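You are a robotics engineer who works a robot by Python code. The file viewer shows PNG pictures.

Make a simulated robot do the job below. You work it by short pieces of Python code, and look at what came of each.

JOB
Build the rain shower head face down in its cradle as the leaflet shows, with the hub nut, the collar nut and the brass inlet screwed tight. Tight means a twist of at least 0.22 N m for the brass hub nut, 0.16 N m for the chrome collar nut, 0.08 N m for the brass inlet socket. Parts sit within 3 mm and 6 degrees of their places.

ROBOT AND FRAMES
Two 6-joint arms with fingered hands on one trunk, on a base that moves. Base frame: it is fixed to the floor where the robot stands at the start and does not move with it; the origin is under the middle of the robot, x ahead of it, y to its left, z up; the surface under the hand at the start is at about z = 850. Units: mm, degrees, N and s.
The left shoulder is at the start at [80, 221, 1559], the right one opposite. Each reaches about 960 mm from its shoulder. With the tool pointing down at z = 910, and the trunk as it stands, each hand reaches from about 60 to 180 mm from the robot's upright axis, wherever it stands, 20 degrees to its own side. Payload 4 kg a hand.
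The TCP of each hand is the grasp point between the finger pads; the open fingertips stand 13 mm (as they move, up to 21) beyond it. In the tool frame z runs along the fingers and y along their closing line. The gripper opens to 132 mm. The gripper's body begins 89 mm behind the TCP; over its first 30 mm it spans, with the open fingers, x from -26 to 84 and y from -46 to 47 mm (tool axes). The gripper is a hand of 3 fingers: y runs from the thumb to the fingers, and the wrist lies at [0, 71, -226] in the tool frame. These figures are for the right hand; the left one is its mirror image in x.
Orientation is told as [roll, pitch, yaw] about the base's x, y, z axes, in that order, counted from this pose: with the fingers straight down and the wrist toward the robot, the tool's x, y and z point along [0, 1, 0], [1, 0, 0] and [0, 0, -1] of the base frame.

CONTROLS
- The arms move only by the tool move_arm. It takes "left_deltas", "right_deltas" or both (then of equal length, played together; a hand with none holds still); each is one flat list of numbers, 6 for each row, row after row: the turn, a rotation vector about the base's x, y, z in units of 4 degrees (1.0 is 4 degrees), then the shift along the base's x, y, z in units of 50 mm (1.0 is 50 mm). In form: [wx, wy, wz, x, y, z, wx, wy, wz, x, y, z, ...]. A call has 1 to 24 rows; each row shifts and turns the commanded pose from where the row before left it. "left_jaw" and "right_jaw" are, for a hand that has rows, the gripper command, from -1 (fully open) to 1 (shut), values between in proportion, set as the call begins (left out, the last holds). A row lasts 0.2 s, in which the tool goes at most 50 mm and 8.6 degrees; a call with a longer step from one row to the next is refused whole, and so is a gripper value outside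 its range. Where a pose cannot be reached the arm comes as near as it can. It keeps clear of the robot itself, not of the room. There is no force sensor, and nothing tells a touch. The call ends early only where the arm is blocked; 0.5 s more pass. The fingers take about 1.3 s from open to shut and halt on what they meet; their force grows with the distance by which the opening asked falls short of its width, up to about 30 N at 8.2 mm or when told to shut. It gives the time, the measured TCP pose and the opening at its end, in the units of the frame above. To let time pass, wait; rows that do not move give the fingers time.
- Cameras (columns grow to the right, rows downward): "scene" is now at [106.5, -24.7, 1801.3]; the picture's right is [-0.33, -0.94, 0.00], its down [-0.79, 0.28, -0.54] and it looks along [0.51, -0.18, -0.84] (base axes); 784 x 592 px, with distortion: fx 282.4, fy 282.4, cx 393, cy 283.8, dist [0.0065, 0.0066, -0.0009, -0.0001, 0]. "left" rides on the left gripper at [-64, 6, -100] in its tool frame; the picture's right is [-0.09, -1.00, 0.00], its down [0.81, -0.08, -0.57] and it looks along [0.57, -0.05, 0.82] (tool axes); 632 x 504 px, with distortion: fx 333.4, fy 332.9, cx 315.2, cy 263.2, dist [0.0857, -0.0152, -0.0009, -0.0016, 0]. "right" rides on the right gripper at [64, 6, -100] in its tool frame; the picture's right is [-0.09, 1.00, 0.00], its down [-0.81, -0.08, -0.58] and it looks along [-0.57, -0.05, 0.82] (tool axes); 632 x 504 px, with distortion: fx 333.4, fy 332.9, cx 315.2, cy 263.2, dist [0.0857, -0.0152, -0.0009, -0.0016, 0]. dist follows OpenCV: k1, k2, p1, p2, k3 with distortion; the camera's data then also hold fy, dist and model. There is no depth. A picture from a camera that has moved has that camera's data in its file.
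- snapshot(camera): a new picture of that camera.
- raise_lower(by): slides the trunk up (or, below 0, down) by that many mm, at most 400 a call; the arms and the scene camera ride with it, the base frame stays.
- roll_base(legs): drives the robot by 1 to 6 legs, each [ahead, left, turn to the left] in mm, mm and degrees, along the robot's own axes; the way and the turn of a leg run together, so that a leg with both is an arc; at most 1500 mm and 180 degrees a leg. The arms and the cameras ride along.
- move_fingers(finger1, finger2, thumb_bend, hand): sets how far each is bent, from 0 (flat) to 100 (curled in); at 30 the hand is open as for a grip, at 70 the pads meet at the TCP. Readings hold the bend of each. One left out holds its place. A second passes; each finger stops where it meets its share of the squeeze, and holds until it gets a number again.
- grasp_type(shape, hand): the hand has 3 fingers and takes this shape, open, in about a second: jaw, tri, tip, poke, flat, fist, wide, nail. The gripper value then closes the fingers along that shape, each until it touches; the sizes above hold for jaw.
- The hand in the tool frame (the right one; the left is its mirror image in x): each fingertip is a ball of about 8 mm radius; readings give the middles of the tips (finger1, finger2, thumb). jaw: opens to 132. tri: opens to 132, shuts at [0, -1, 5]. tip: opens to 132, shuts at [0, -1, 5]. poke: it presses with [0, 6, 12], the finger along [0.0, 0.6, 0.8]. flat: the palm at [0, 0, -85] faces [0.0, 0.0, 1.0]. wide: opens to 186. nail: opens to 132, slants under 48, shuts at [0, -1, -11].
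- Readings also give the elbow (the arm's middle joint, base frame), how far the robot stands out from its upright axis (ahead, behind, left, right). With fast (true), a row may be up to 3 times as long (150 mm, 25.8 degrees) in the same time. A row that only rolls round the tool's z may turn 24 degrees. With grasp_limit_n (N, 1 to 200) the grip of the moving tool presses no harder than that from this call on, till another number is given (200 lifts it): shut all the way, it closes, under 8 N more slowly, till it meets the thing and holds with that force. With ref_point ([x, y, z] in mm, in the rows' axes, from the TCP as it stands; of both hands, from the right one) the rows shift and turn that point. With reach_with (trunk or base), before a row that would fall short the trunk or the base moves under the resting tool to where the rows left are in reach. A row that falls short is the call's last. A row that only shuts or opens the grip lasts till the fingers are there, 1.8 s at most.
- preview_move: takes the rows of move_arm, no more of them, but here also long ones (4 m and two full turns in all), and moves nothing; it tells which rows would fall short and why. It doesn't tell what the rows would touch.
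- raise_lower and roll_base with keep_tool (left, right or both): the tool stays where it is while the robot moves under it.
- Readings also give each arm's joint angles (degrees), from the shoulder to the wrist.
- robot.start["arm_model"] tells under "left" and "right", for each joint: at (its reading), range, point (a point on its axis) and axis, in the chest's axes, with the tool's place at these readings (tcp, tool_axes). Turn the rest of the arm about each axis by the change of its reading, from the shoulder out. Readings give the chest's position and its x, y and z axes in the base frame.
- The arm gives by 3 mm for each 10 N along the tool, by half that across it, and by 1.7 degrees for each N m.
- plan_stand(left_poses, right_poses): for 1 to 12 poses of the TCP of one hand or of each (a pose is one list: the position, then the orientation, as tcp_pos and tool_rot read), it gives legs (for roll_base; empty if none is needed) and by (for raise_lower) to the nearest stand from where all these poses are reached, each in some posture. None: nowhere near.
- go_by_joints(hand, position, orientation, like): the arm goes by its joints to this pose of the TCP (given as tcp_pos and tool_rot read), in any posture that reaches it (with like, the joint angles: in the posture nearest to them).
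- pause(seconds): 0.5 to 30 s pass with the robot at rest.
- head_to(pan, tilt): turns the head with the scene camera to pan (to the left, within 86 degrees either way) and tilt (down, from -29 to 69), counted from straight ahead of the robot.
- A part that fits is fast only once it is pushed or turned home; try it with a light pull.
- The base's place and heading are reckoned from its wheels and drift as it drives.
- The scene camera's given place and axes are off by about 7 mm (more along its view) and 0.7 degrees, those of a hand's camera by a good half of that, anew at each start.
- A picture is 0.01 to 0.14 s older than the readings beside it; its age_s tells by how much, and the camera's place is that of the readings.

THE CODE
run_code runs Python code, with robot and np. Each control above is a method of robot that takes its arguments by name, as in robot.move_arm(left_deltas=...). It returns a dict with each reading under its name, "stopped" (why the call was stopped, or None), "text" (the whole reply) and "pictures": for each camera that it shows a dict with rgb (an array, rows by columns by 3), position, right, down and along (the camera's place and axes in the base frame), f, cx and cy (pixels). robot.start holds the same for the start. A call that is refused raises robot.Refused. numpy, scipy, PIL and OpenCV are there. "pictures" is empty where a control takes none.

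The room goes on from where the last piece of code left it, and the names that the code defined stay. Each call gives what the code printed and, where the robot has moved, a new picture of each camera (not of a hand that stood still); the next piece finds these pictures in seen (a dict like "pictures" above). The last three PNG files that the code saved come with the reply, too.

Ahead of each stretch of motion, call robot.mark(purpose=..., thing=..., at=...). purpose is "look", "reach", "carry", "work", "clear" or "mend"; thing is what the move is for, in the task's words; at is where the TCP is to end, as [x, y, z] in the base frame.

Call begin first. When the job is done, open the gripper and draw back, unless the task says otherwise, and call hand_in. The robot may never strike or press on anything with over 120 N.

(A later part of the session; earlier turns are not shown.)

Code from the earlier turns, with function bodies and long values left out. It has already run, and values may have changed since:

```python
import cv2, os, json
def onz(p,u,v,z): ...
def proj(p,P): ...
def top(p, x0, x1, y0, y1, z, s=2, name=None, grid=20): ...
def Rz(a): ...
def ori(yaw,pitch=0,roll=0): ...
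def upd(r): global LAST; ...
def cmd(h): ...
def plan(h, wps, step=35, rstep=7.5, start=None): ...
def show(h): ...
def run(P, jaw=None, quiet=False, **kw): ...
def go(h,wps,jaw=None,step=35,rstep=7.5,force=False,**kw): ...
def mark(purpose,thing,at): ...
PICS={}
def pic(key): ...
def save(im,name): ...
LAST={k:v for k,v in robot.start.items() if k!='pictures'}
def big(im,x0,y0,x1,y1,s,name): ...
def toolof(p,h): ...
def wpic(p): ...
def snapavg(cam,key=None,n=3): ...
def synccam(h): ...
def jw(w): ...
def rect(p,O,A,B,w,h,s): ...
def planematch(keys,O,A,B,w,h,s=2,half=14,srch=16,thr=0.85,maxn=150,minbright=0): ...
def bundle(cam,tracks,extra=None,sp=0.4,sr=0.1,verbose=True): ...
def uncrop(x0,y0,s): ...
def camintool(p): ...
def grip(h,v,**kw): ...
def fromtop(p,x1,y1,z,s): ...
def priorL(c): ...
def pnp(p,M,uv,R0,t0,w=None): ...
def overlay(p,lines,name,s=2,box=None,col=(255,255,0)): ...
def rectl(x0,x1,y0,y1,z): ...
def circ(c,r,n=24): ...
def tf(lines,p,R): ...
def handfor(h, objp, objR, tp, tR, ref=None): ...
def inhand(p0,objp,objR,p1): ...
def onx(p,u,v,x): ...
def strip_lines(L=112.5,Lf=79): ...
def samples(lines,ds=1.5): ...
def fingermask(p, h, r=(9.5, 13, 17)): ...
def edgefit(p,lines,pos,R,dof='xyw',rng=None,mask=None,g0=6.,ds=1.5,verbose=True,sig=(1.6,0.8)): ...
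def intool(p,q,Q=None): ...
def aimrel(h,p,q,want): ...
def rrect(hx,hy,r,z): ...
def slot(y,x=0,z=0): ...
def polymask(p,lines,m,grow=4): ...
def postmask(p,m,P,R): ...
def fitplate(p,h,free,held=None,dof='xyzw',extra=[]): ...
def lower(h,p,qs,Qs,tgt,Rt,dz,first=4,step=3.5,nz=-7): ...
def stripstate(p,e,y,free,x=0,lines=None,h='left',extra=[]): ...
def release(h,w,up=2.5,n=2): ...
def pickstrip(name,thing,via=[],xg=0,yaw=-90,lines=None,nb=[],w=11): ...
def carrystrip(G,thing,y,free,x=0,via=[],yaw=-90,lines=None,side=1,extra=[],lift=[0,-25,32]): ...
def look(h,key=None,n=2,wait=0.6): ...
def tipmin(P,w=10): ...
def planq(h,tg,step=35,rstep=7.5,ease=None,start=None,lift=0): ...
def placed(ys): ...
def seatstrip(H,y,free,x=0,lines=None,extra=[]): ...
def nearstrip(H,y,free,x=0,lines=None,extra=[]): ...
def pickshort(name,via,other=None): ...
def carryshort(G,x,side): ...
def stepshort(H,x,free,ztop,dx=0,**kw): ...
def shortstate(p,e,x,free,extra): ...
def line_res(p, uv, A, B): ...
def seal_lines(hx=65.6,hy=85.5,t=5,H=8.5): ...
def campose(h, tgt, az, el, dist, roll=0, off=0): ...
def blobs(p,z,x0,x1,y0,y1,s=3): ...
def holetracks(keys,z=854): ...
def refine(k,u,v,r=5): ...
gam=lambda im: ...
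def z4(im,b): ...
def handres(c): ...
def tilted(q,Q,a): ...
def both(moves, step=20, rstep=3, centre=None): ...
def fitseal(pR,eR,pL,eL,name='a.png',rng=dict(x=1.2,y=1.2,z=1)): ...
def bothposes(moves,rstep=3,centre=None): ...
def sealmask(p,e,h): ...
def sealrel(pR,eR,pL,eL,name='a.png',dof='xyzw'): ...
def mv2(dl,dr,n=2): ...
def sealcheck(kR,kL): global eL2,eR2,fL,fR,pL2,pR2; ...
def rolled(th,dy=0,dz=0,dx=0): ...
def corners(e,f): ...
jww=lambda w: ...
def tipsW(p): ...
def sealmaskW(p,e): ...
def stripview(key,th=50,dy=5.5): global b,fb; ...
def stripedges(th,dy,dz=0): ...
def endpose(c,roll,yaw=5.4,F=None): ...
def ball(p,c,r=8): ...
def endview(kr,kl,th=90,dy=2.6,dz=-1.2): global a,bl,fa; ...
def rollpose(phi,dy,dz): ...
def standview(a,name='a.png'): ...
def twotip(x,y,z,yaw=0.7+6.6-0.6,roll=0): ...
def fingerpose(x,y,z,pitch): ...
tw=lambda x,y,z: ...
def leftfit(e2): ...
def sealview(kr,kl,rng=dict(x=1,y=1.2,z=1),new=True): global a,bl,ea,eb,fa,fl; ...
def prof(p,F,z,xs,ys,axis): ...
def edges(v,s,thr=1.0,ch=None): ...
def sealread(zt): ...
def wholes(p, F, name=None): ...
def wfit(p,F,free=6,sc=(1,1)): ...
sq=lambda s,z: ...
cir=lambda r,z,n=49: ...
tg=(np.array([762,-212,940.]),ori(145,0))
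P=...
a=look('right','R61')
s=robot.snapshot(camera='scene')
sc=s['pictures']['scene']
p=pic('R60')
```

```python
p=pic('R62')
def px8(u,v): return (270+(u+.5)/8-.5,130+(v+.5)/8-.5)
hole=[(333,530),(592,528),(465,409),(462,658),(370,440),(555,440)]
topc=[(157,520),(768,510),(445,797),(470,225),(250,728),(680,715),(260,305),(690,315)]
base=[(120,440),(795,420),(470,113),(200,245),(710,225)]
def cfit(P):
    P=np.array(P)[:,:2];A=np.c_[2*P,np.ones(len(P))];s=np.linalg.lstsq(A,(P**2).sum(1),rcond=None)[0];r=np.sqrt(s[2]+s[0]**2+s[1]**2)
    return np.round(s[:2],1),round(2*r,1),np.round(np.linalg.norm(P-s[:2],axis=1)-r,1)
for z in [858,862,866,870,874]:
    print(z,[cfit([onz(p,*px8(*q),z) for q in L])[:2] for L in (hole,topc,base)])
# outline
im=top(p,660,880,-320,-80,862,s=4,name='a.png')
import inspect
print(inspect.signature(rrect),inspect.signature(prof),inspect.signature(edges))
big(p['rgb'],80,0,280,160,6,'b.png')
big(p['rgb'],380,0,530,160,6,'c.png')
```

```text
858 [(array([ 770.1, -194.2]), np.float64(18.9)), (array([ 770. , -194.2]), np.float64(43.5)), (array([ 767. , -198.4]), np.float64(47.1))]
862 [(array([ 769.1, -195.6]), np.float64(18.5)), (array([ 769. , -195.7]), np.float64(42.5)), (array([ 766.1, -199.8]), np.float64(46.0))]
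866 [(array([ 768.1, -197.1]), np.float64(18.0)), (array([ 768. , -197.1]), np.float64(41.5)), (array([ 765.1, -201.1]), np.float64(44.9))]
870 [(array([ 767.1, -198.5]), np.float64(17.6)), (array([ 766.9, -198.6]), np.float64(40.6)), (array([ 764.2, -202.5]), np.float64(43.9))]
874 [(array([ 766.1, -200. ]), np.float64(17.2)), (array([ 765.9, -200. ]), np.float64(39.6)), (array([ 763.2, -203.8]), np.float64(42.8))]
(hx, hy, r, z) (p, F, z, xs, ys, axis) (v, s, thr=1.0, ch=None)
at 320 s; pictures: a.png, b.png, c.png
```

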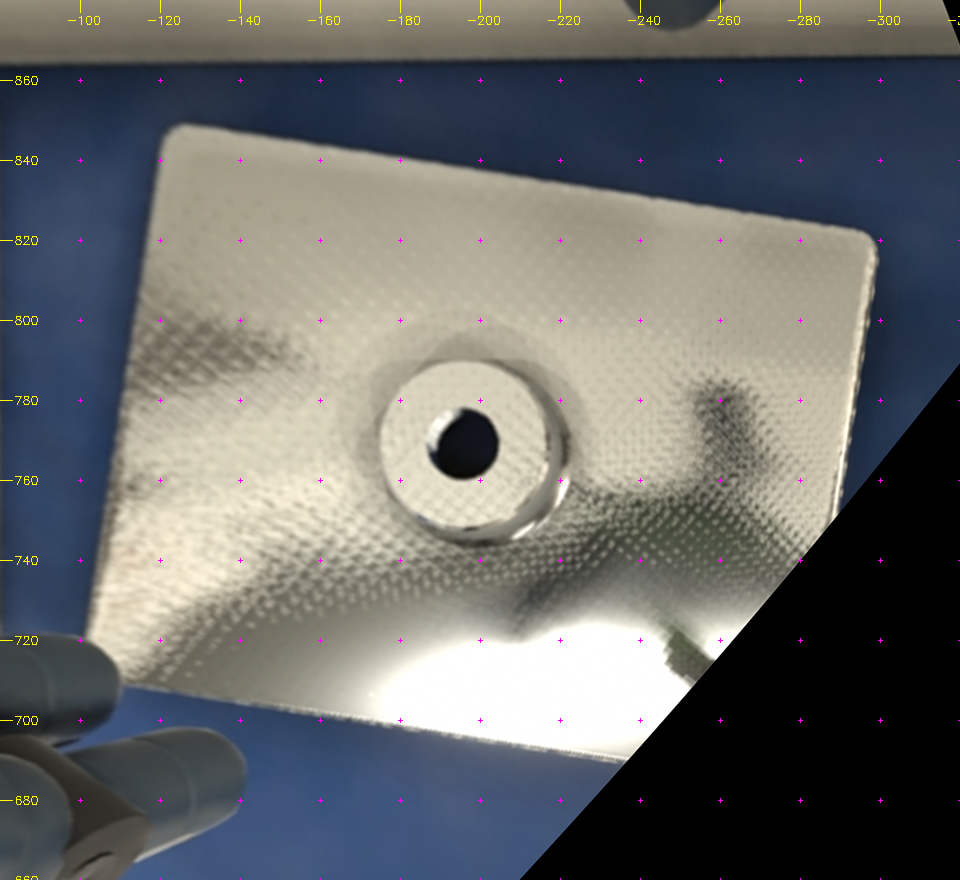

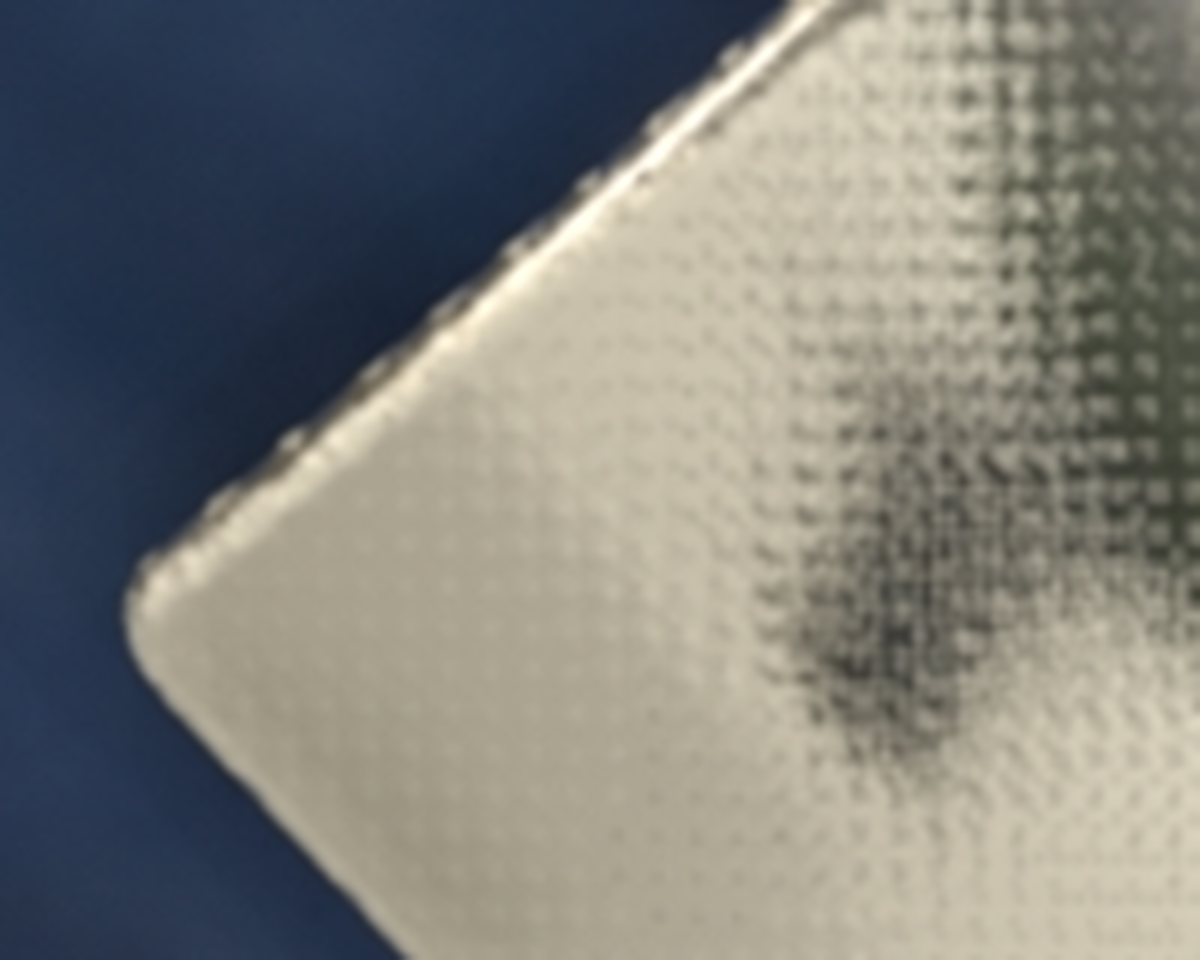

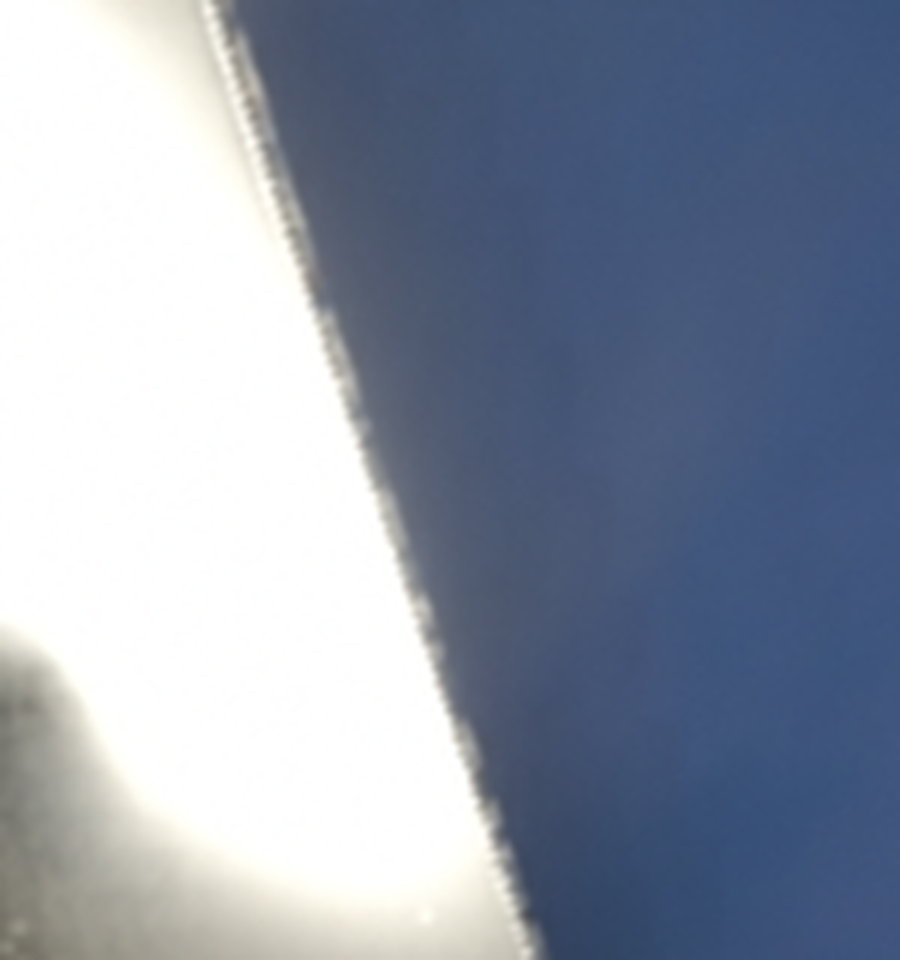

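```python
mark('reach','silver back cover',[767,-201,876])
go('right',[(np.array([765.5,-200,893.]),ori(145),20,5)],jaw=jww(50))
p=look('right','R63',n=3)
save(cv2.resize(p['rgb'],None,fx=2,fy=2,interpolation=cv2.INTER_CUBIC),'a.png')
top(p,726,806,-240,-160,874,s=10,name='b.png',grid=10)
```

```text
right t 321.2 tcp [ 766.1 -201.3  893.1] rpy [ 1.000e-01 -3.000e-01  1.449e+02] err [ 0.6 -1.3  0.1] [ 0.1  0.3 -0.1] w 58.1 bend [52.0, 52.0, 53.0] stop None
right cam-tcp [ 766.7 -201.2  892.4] [  0.2  -0.3 144.9] err [ 1.2 -1.2 -0.6] [ 0.   0.4 -0.1] tips [[11.2, 33.8, 4.7], [-11.7, 32.8, 4.8], [-0.4, -33.5, 3.6]]
at 322 s; pictures: scene, right, a.png, b.png
```

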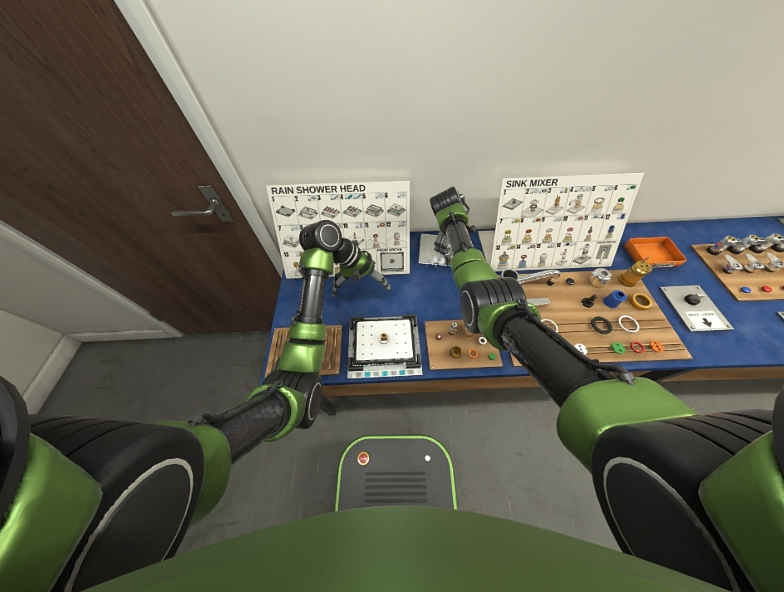

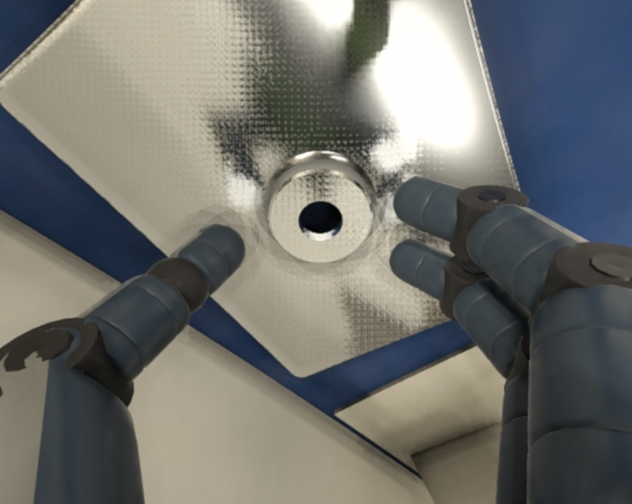

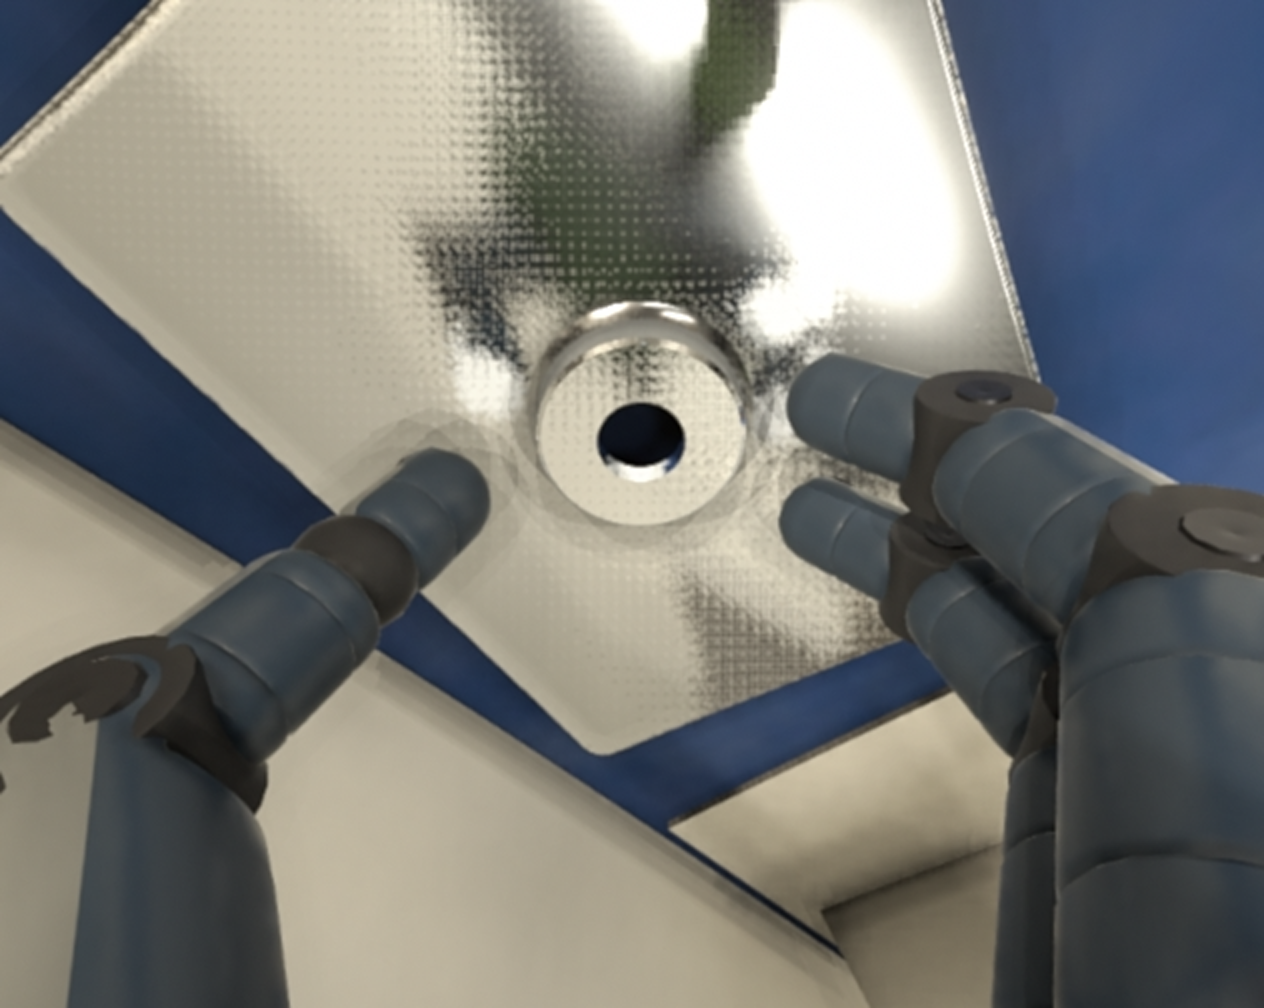

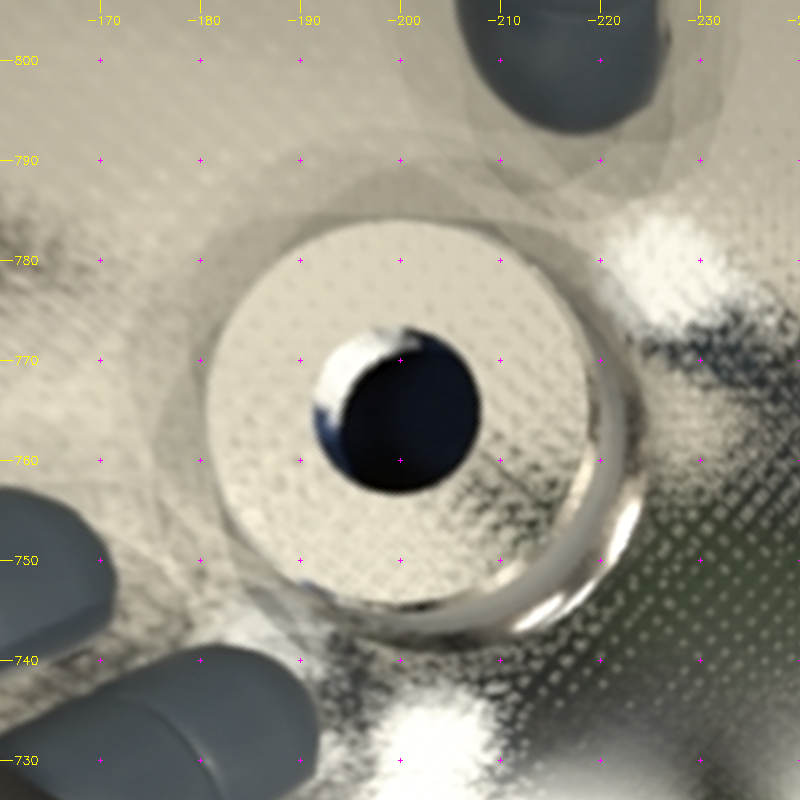

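```python
def outline(p,c,yaw,z,hx=70,hy=90,verbose=True):
    R=Rz(yaw);out={}
    for nm,ax,sg,hh,oo in [('x+',0,1,hx,hy),('x-',0,-1,hx,hy),('y+',1,1,hy,hx),('y-',1,-1,hy,hx)]:
        res=[]
        for t in np.arange(-oo+12,oo-11,4):
            s=np.arange(hh-8,hh+8,0.1);L=np.zeros((len(s),3));L[:,ax]=sg*s;L[:,1-ax]=t
            W=L@R.T+[c[0],c[1],z];uv=proj(p,W).astype(np.float32)
            if (uv[:,0]<2).any() or (uv[:,0]>629).any() or (uv[:,1]<2).any() or (uv[:,1]>501).any(): continue
            v=cv2.remap(p['rgb'].astype(np.float32),uv[None,:,0],uv[None,:,1],cv2.INTER_LINEAR)[0]
            if not (v[-15:,2].mean()>v[-15:,0].mean()*1.5 and v[:15,0].mean()>90): continue
            a=v[:,0];lo=a[-15:].mean();hi=a[:15].mean();i=np.where(a>lo+0.5*(min(hi,190)-lo))[0].max()
            res.append((t,s[i]))
        if len(res)>3:
            res=np.array(res);k=np.polyfit(res[:,0],res[:,1],1);out[nm]=(round(k[1],2),round(np.degrees(k[0]),2),len(res),round(np.std(res[:,1]-np.polyval(k,res[:,0])),2))
    if verbose: print(z,{k:tuple(float(x) for x in v) for k,v in out.items()})
    return out
for z in [856,859,862,865]:
    for k in ['R62','R63']: outline(pic(k),(765.7,-199.9),-8.7,z)
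```

```text
856 {'x+': (74.49, 0.26, 40.0, 0.09), 'x-': (71.19, -0.18, 21.0, 0.23), 'y+': (95.13, 1.19, 19.0, 0.5), 'y-': (91.33, 0.3, 12.0, 0.34)}
856 {'x+': (74.03, 0.29, 32.0, 0.09), 'x-': (72.84, -0.28, 15.0, 0.07)}
859 {'x+': (72.76, 0.27, 40.0, 0.08), 'x-': (70.61, -0.42, 26.0, 0.44), 'y+': (92.78, 0.33, 30.0, 0.44), 'y-': (90.78, 0.39, 12.0, 0.28)}
859 {'x+': (71.65, 0.26, 32.0, 0.1), 'x-': (71.84, -0.25, 15.0, 0.13), 'y+': (93.18, 0.13, 21.0, 0.4)}
862 {'x+': (71.01, 0.27, 40.0, 0.08), 'x-': (69.91, -0.49, 29.0, 0.38), 'y+': (90.09, 0.24, 30.0, 0.45), 'y-': (90.52, -0.09, 12.0, 0.28)}
862 {'x+': (69.27, 0.26, 32.0, 0.09), 'x-': (70.89, -0.35, 14.0, 0.05), 'y+': (89.82, 0.06, 21.0, 0.28)}
865 {'x+': (69.22, 0.26, 40.0, 0.08), 'x-': (69.26, -0.69, 27.0, 0.46), 'y+': (87.4, 0.26, 30.0, 0.45), 'y-': (89.85, 0.39, 12.0, 0.3)}
865 {'x+': (66.89, 0.28, 31.0, 0.09), 'x-': (69.89, -0.28, 14.0, 0.07), 'y+': (86.59, -0.12, 21.0, 0.12)}
at 322 s; pictures: none, as the robot has not moved
```

```python
p=pic('R63')
q=np.array([765.5,-199.1,861.])
t=aimrel('right',p,q,[0,1.8,13.5]);print(t)
go('right',[(t,ori(145),8,5)],jaw=jww(48))
p=look('right','R64',n=3)
save(cv2.resize(p['rgb'],None,fx=2,fy=2,interpolation=cv2.INTER_CUBIC),'a.png')
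for z in [859,862]: outline(p,(765.7,-199.9),-8.7,z)
```

```text
[ 765.85588414 -198.93566368  875.05975019]
right t 323.1 tcp [ 768.4 -200.6  879.4] rpy [  0.   -0.3 144.9] err [ 2.5 -1.7  4.3] [ 0.2  0.2 -0.1] w 47.3 bend [55.0, 56.0, 56.0] stop None
right cam-tcp [ 767.8 -201.3  878.6] [ 1.000e-01 -3.000e-01  1.449e+02] err [ 1.9 -2.3  3.5] [ 0.1  0.3 -0.1] tips [[12.0, 31.6, 4.8], [-12.6, 32.2, 4.9], [0.1, -32.9, 3.8]]
859 {'x+': (73.75, 0.34, 31.0, 0.07), 'x-': (72.51, -0.19, 13.0, 0.06), 'y+': (95.47, 0.33, 20.0, 0.51)}
862 {'x+': (71.04, 0.33, 30.0, 0.08), 'x-': (71.37, -0.26, 13.0, 0.06), 'y+': (91.89, -0.02, 22.0, 0.34)}
at 324 s; pictures: scene, right, a.png
```

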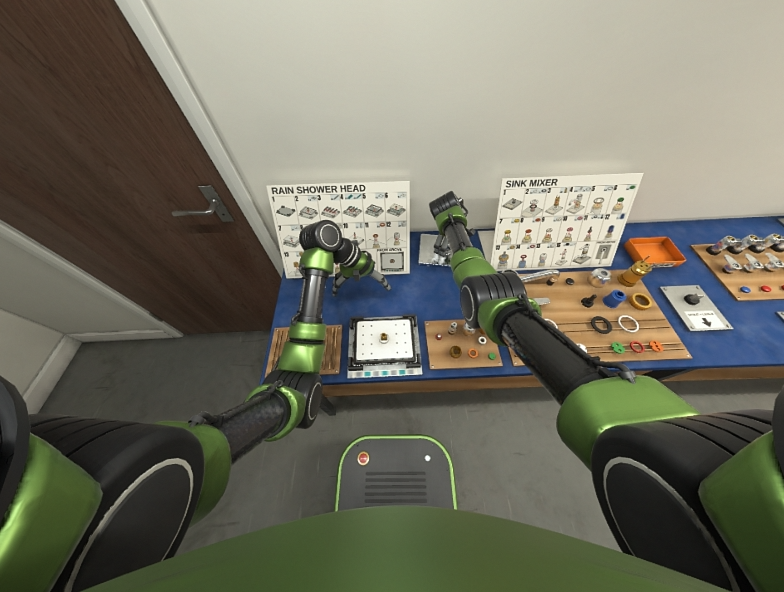

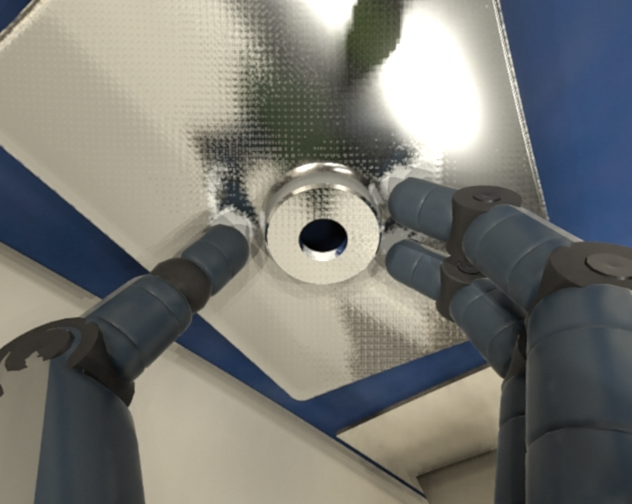

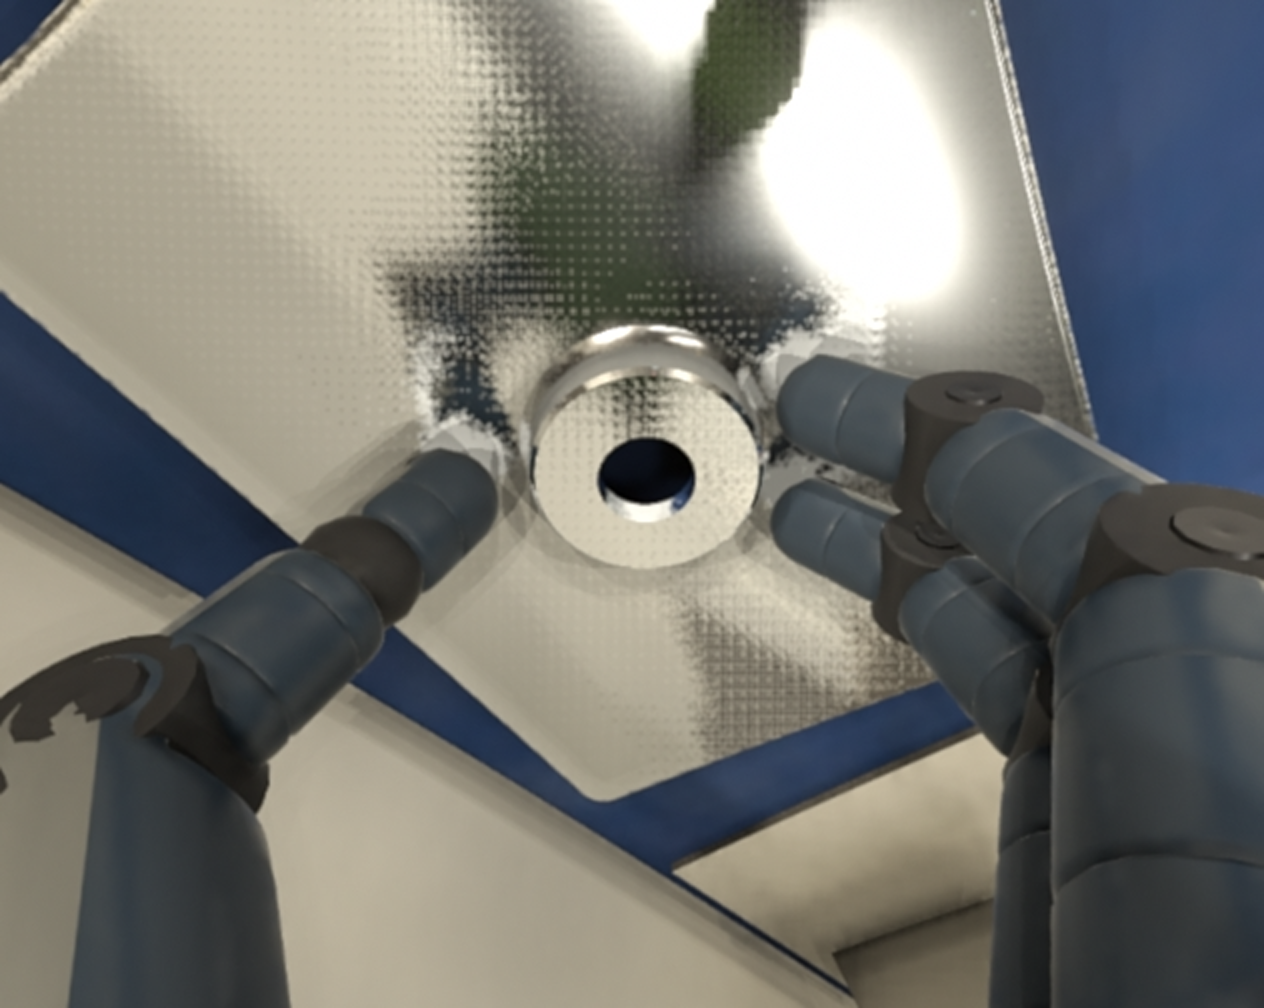

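```python
pc,Rc=cmd('right')
go('right',[(pc+[-1.0,0.8,-2],Rc,8,5)])
p=look('right','R65',n=3)
save(cv2.resize(p['rgb'],None,fx=2,fy=2,interpolation=cv2.INTER_CUBIC),'a.png')
for z in [862,865]: outline(p,(765.7,-199.9),-8.7,z)
```

```text
right t 324.3 tcp [ 768.2 -200.3  879.5] rpy [  0.    0.  144.9] err [ 3.3 -2.1  6.4] [ 0.   0.  -0.1] w 47.8 bend [56.0, 56.0, 56.0] stop None
right cam-tcp [ 768.  -200.   878.1] [ 2.000e-01 -1.000e-01  1.448e+02] err [ 3.2 -1.9  5.1] [-0.1  0.1 -0.2] tips [[12.0, 31.6, 4.8], [-12.6, 32.2, 4.9], [0.1, -32.9, 3.8]]
862 {'x+': (70.65, 0.42, 29.0, 0.07), 'x-': (71.04, 1.89, 15.0, 0.94), 'y+': (92.31, 0.14, 21.0, 0.38)}
865 {'x+': (67.93, 0.43, 29.0, 0.06), 'x-': (69.85, -0.26, 13.0, 0.1), 'y+': (88.66, -0.23, 22.0, 0.17)}
at 325 s; pictures: scene, a.png
```

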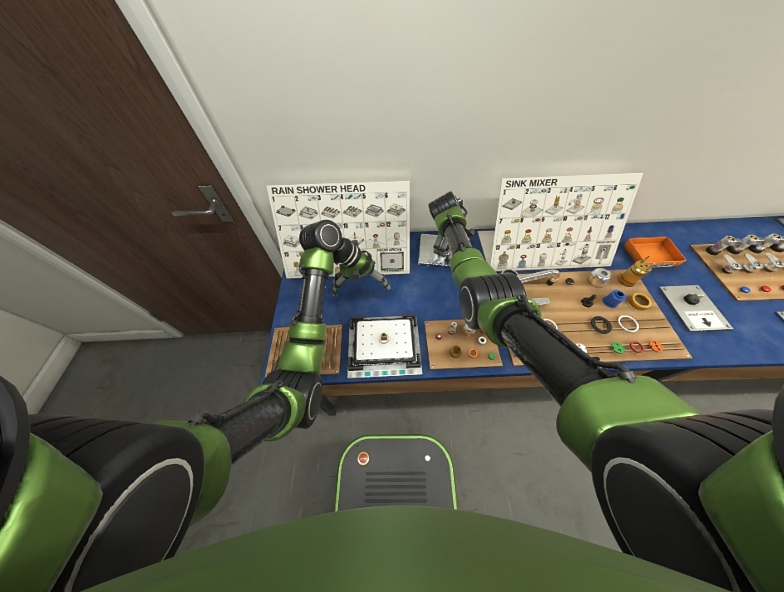

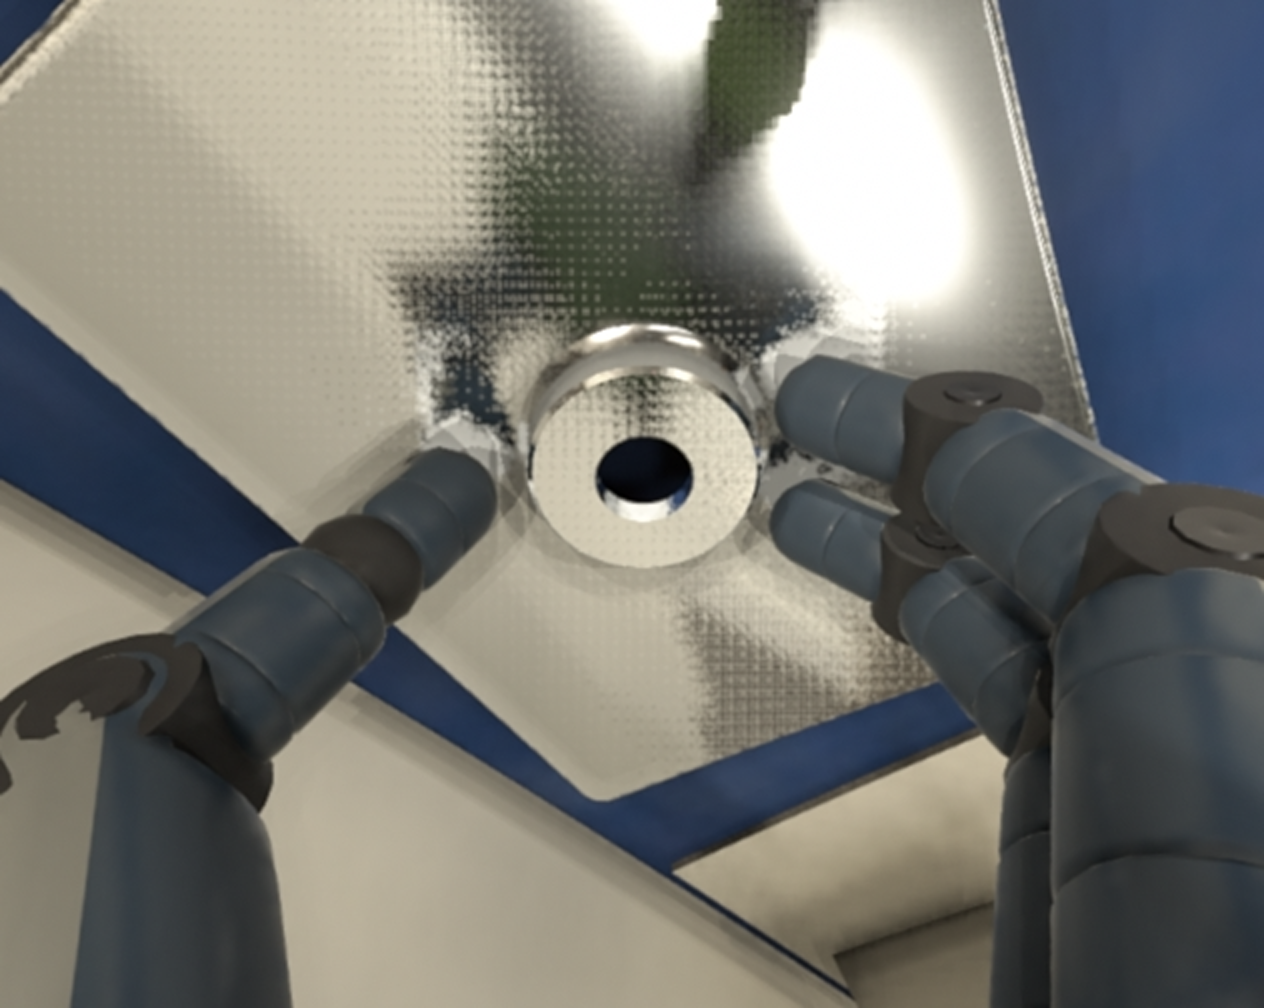

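```python
go('right',[(np.array([766.5,-199.3,877.5]),ori(145),8,5)])
pc,Rc=cmd('right')
go('right',[(pc,Rc,8,5)],jaw=1,grasp_limit_n=10)
p=look('right','R66',n=3)
save(cv2.resize(p['rgb'],None,fx=2,fy=2,interpolation=cv2.INTER_CUBIC),'a.png')
mark('carry','silver back cover',[424,22,905])
go('right',[(pc+[0,0,14],Rc,5,5)])
p=look('right','R67',n=3)
save(cv2.resize(p['rgb'],None,fx=2,fy=2,interpolation=cv2.INTER_CUBIC),'b.png')
```

```text
right t 325.7 tcp [ 769.3 -199.3  878.9] rpy [ 0.000e+00 -1.000e-01  1.449e+02] err [ 2.8 -0.   1.4] [ 0.1  0.1 -0.1] w 48.0 bend [55.0, 55.0, 56.0] stop None
right t 326.5 tcp [ 769.3 -198.9  879. ] rpy [-1.000e-01 -1.000e-01  1.449e+02] err [2.8 0.4 1.5] [ 0.1  0.  -0.1] w 35.6 bend [58.0, 60.0, 60.0] stop None
right cam-tcp [ 769.6 -199.   878.5] [ 1.000e-01 -1.000e-01  1.449e+02] err [3.1 0.3 1. ] [ 0.   0.2 -0.1] tips [[12.1, 27.3, 4.8], [-11.3, 24.6, 4.7], [0.2, -23.4, 4.2]]
right t 329.0 tcp [ 766.7 -198.9  891.5] rpy [ 1.000e-01 -4.000e-01  1.449e+02] err [0.2 0.4 0. ] [ 0.1  0.4 -0.1] w 33.4 bend [59.0, 61.0, 61.0] stop None
right cam-tcp [ 767.5 -200.4  890.6] [ 1.000e-01 -3.000e-01  1.449e+02] err [ 1.  -1.1 -0.9] [ 0.1  0.3 -0.1] tips [[12.1, 27.3, 4.8], [-11.3, 24.6, 4.7], [0.7, -22.8, 3.8]]
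at 330 s; pictures: scene, right, a.png, b.png
```

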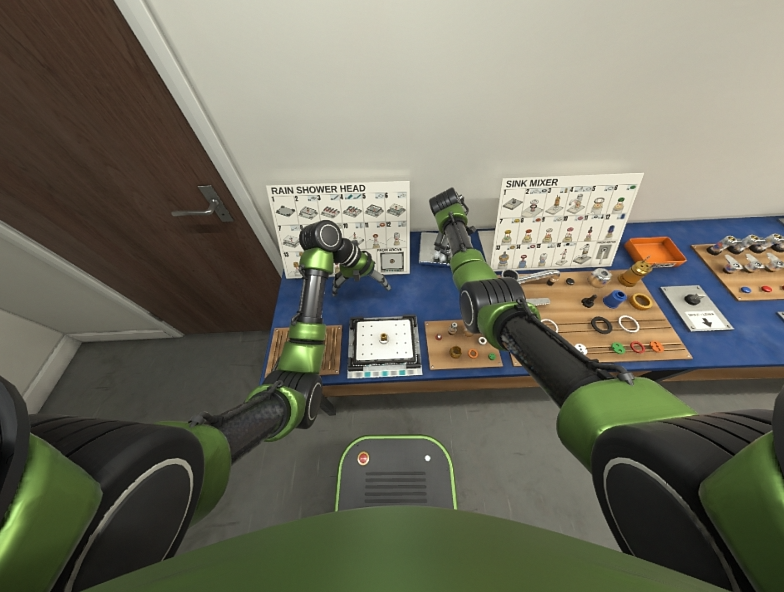

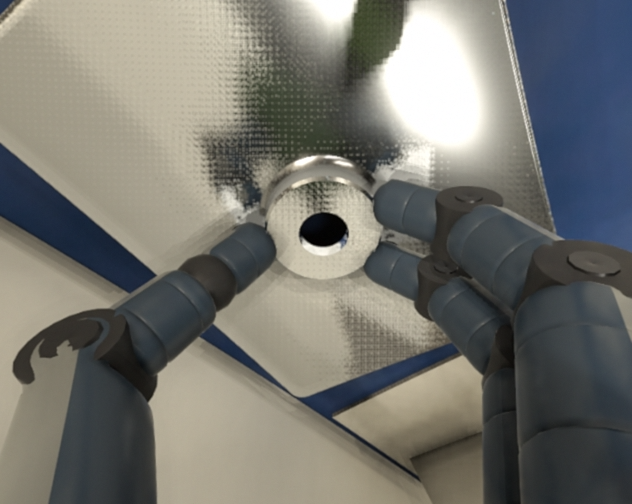

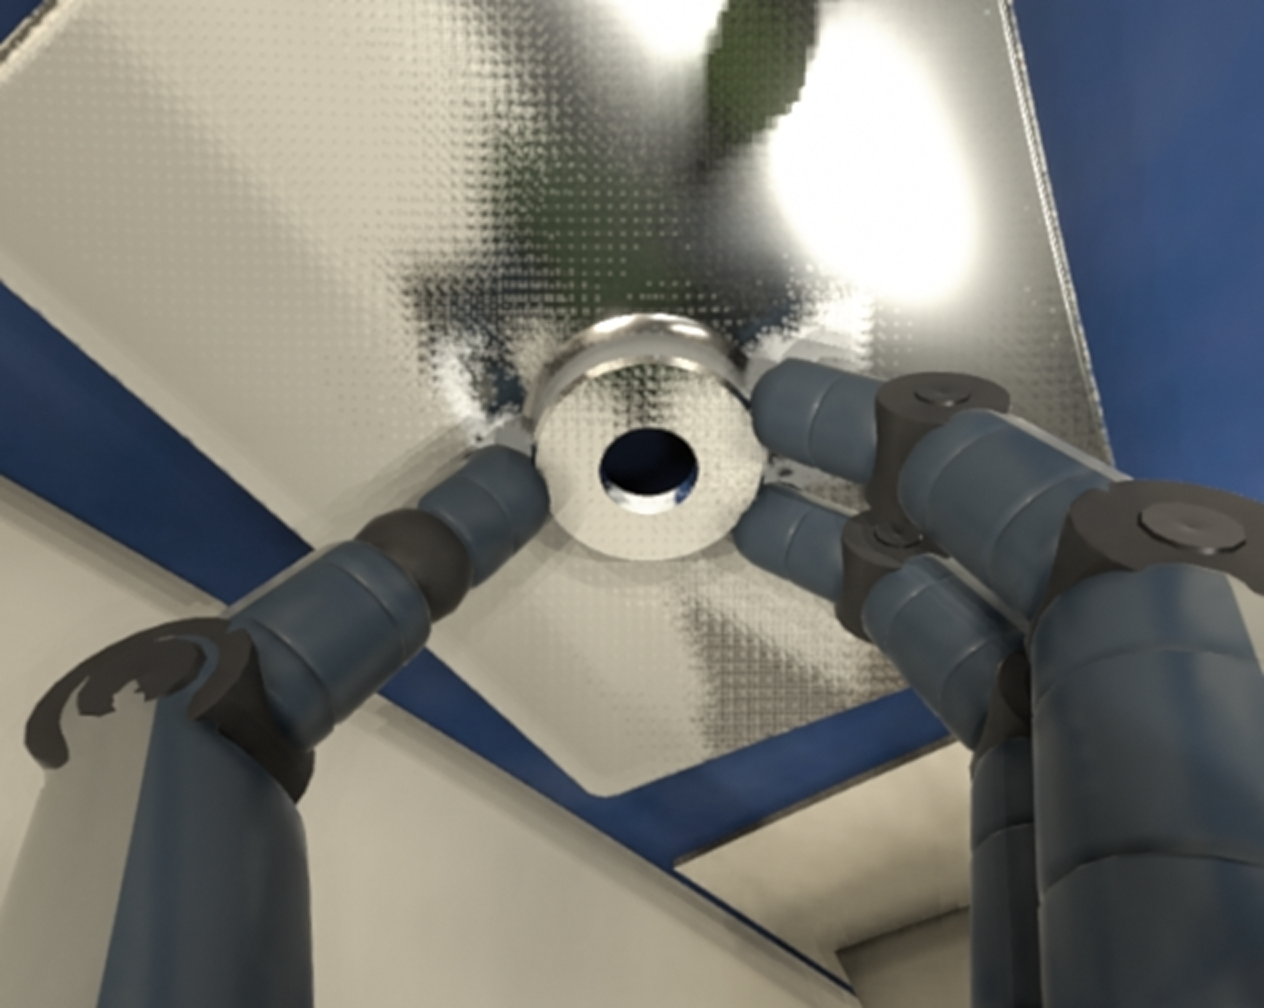

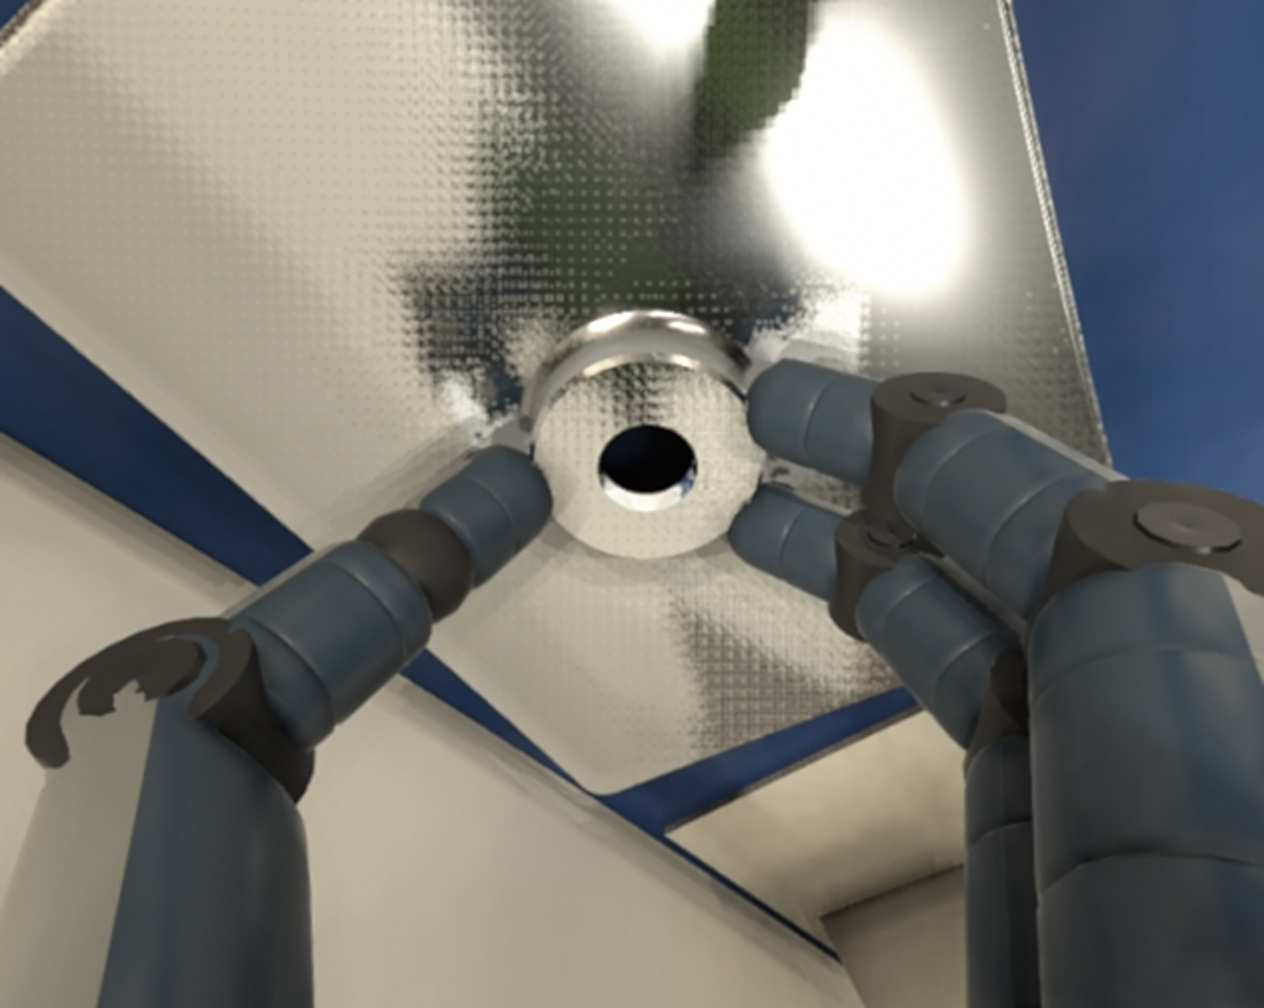

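```python
def shiftof(a,b,box):
    x0,y0,x1,y1=box
    A=cv2.cvtColor(a['rgb'],cv2.COLOR_RGB2GRAY).astype(np.float32)[y0:y1,x0:x1];B=cv2.cvtColor(b['rgb'],cv2.COLOR_RGB2GRAY).astype(np.float32)[y0:y1,x0:x1]
    w=np.eye(2,3,dtype=np.float32)
    try: cc,w=cv2.findTransformECC(A,B,w,cv2.MOTION_TRANSLATION,(3,100,1e-5),None,1)
    except Exception as e: return None
    return np.round(w[:,2],2),round(cc,3)
print(shiftof(pic('R66'),pic('R67'),(290,205,360,265)))
go('right',[(np.array([762,-199.3,925.]),ori(145),12,5)])
p=look('right','R68',n=3)
print(shiftof(pic('R67'),pic('R68'),(290,205,360,265)))
save(cv2.resize(p['rgb'],None,fx=2,fy=2,interpolation=cv2.INTER_CUBIC),'b.png')
```

```text
(array([-0.59, -1.38], dtype=float32), 0.971)
right t 330.5 tcp [ 762.7 -200.8  925.6] rpy [  0.   -0.3 144.9] err [ 0.7 -1.5  0.6] [ 0.2  0.2 -0.1] w 33.4 bend [59.0, 61.0, 61.0] stop None
right cam-tcp [ 762.8 -201.2  925.4] [  0.2  -0.3 144.9] err [ 0.8 -1.9  0.4] [ 0.1  0.4 -0.1] tips [[12.1, 27.3, 4.8], [-11.3, 24.6, 4.7], [0.7, -22.8, 3.8]]
(array([-0.2 , -0.35], dtype=float32), 0.969)
at 331 s; pictures: scene, right, b.png
```

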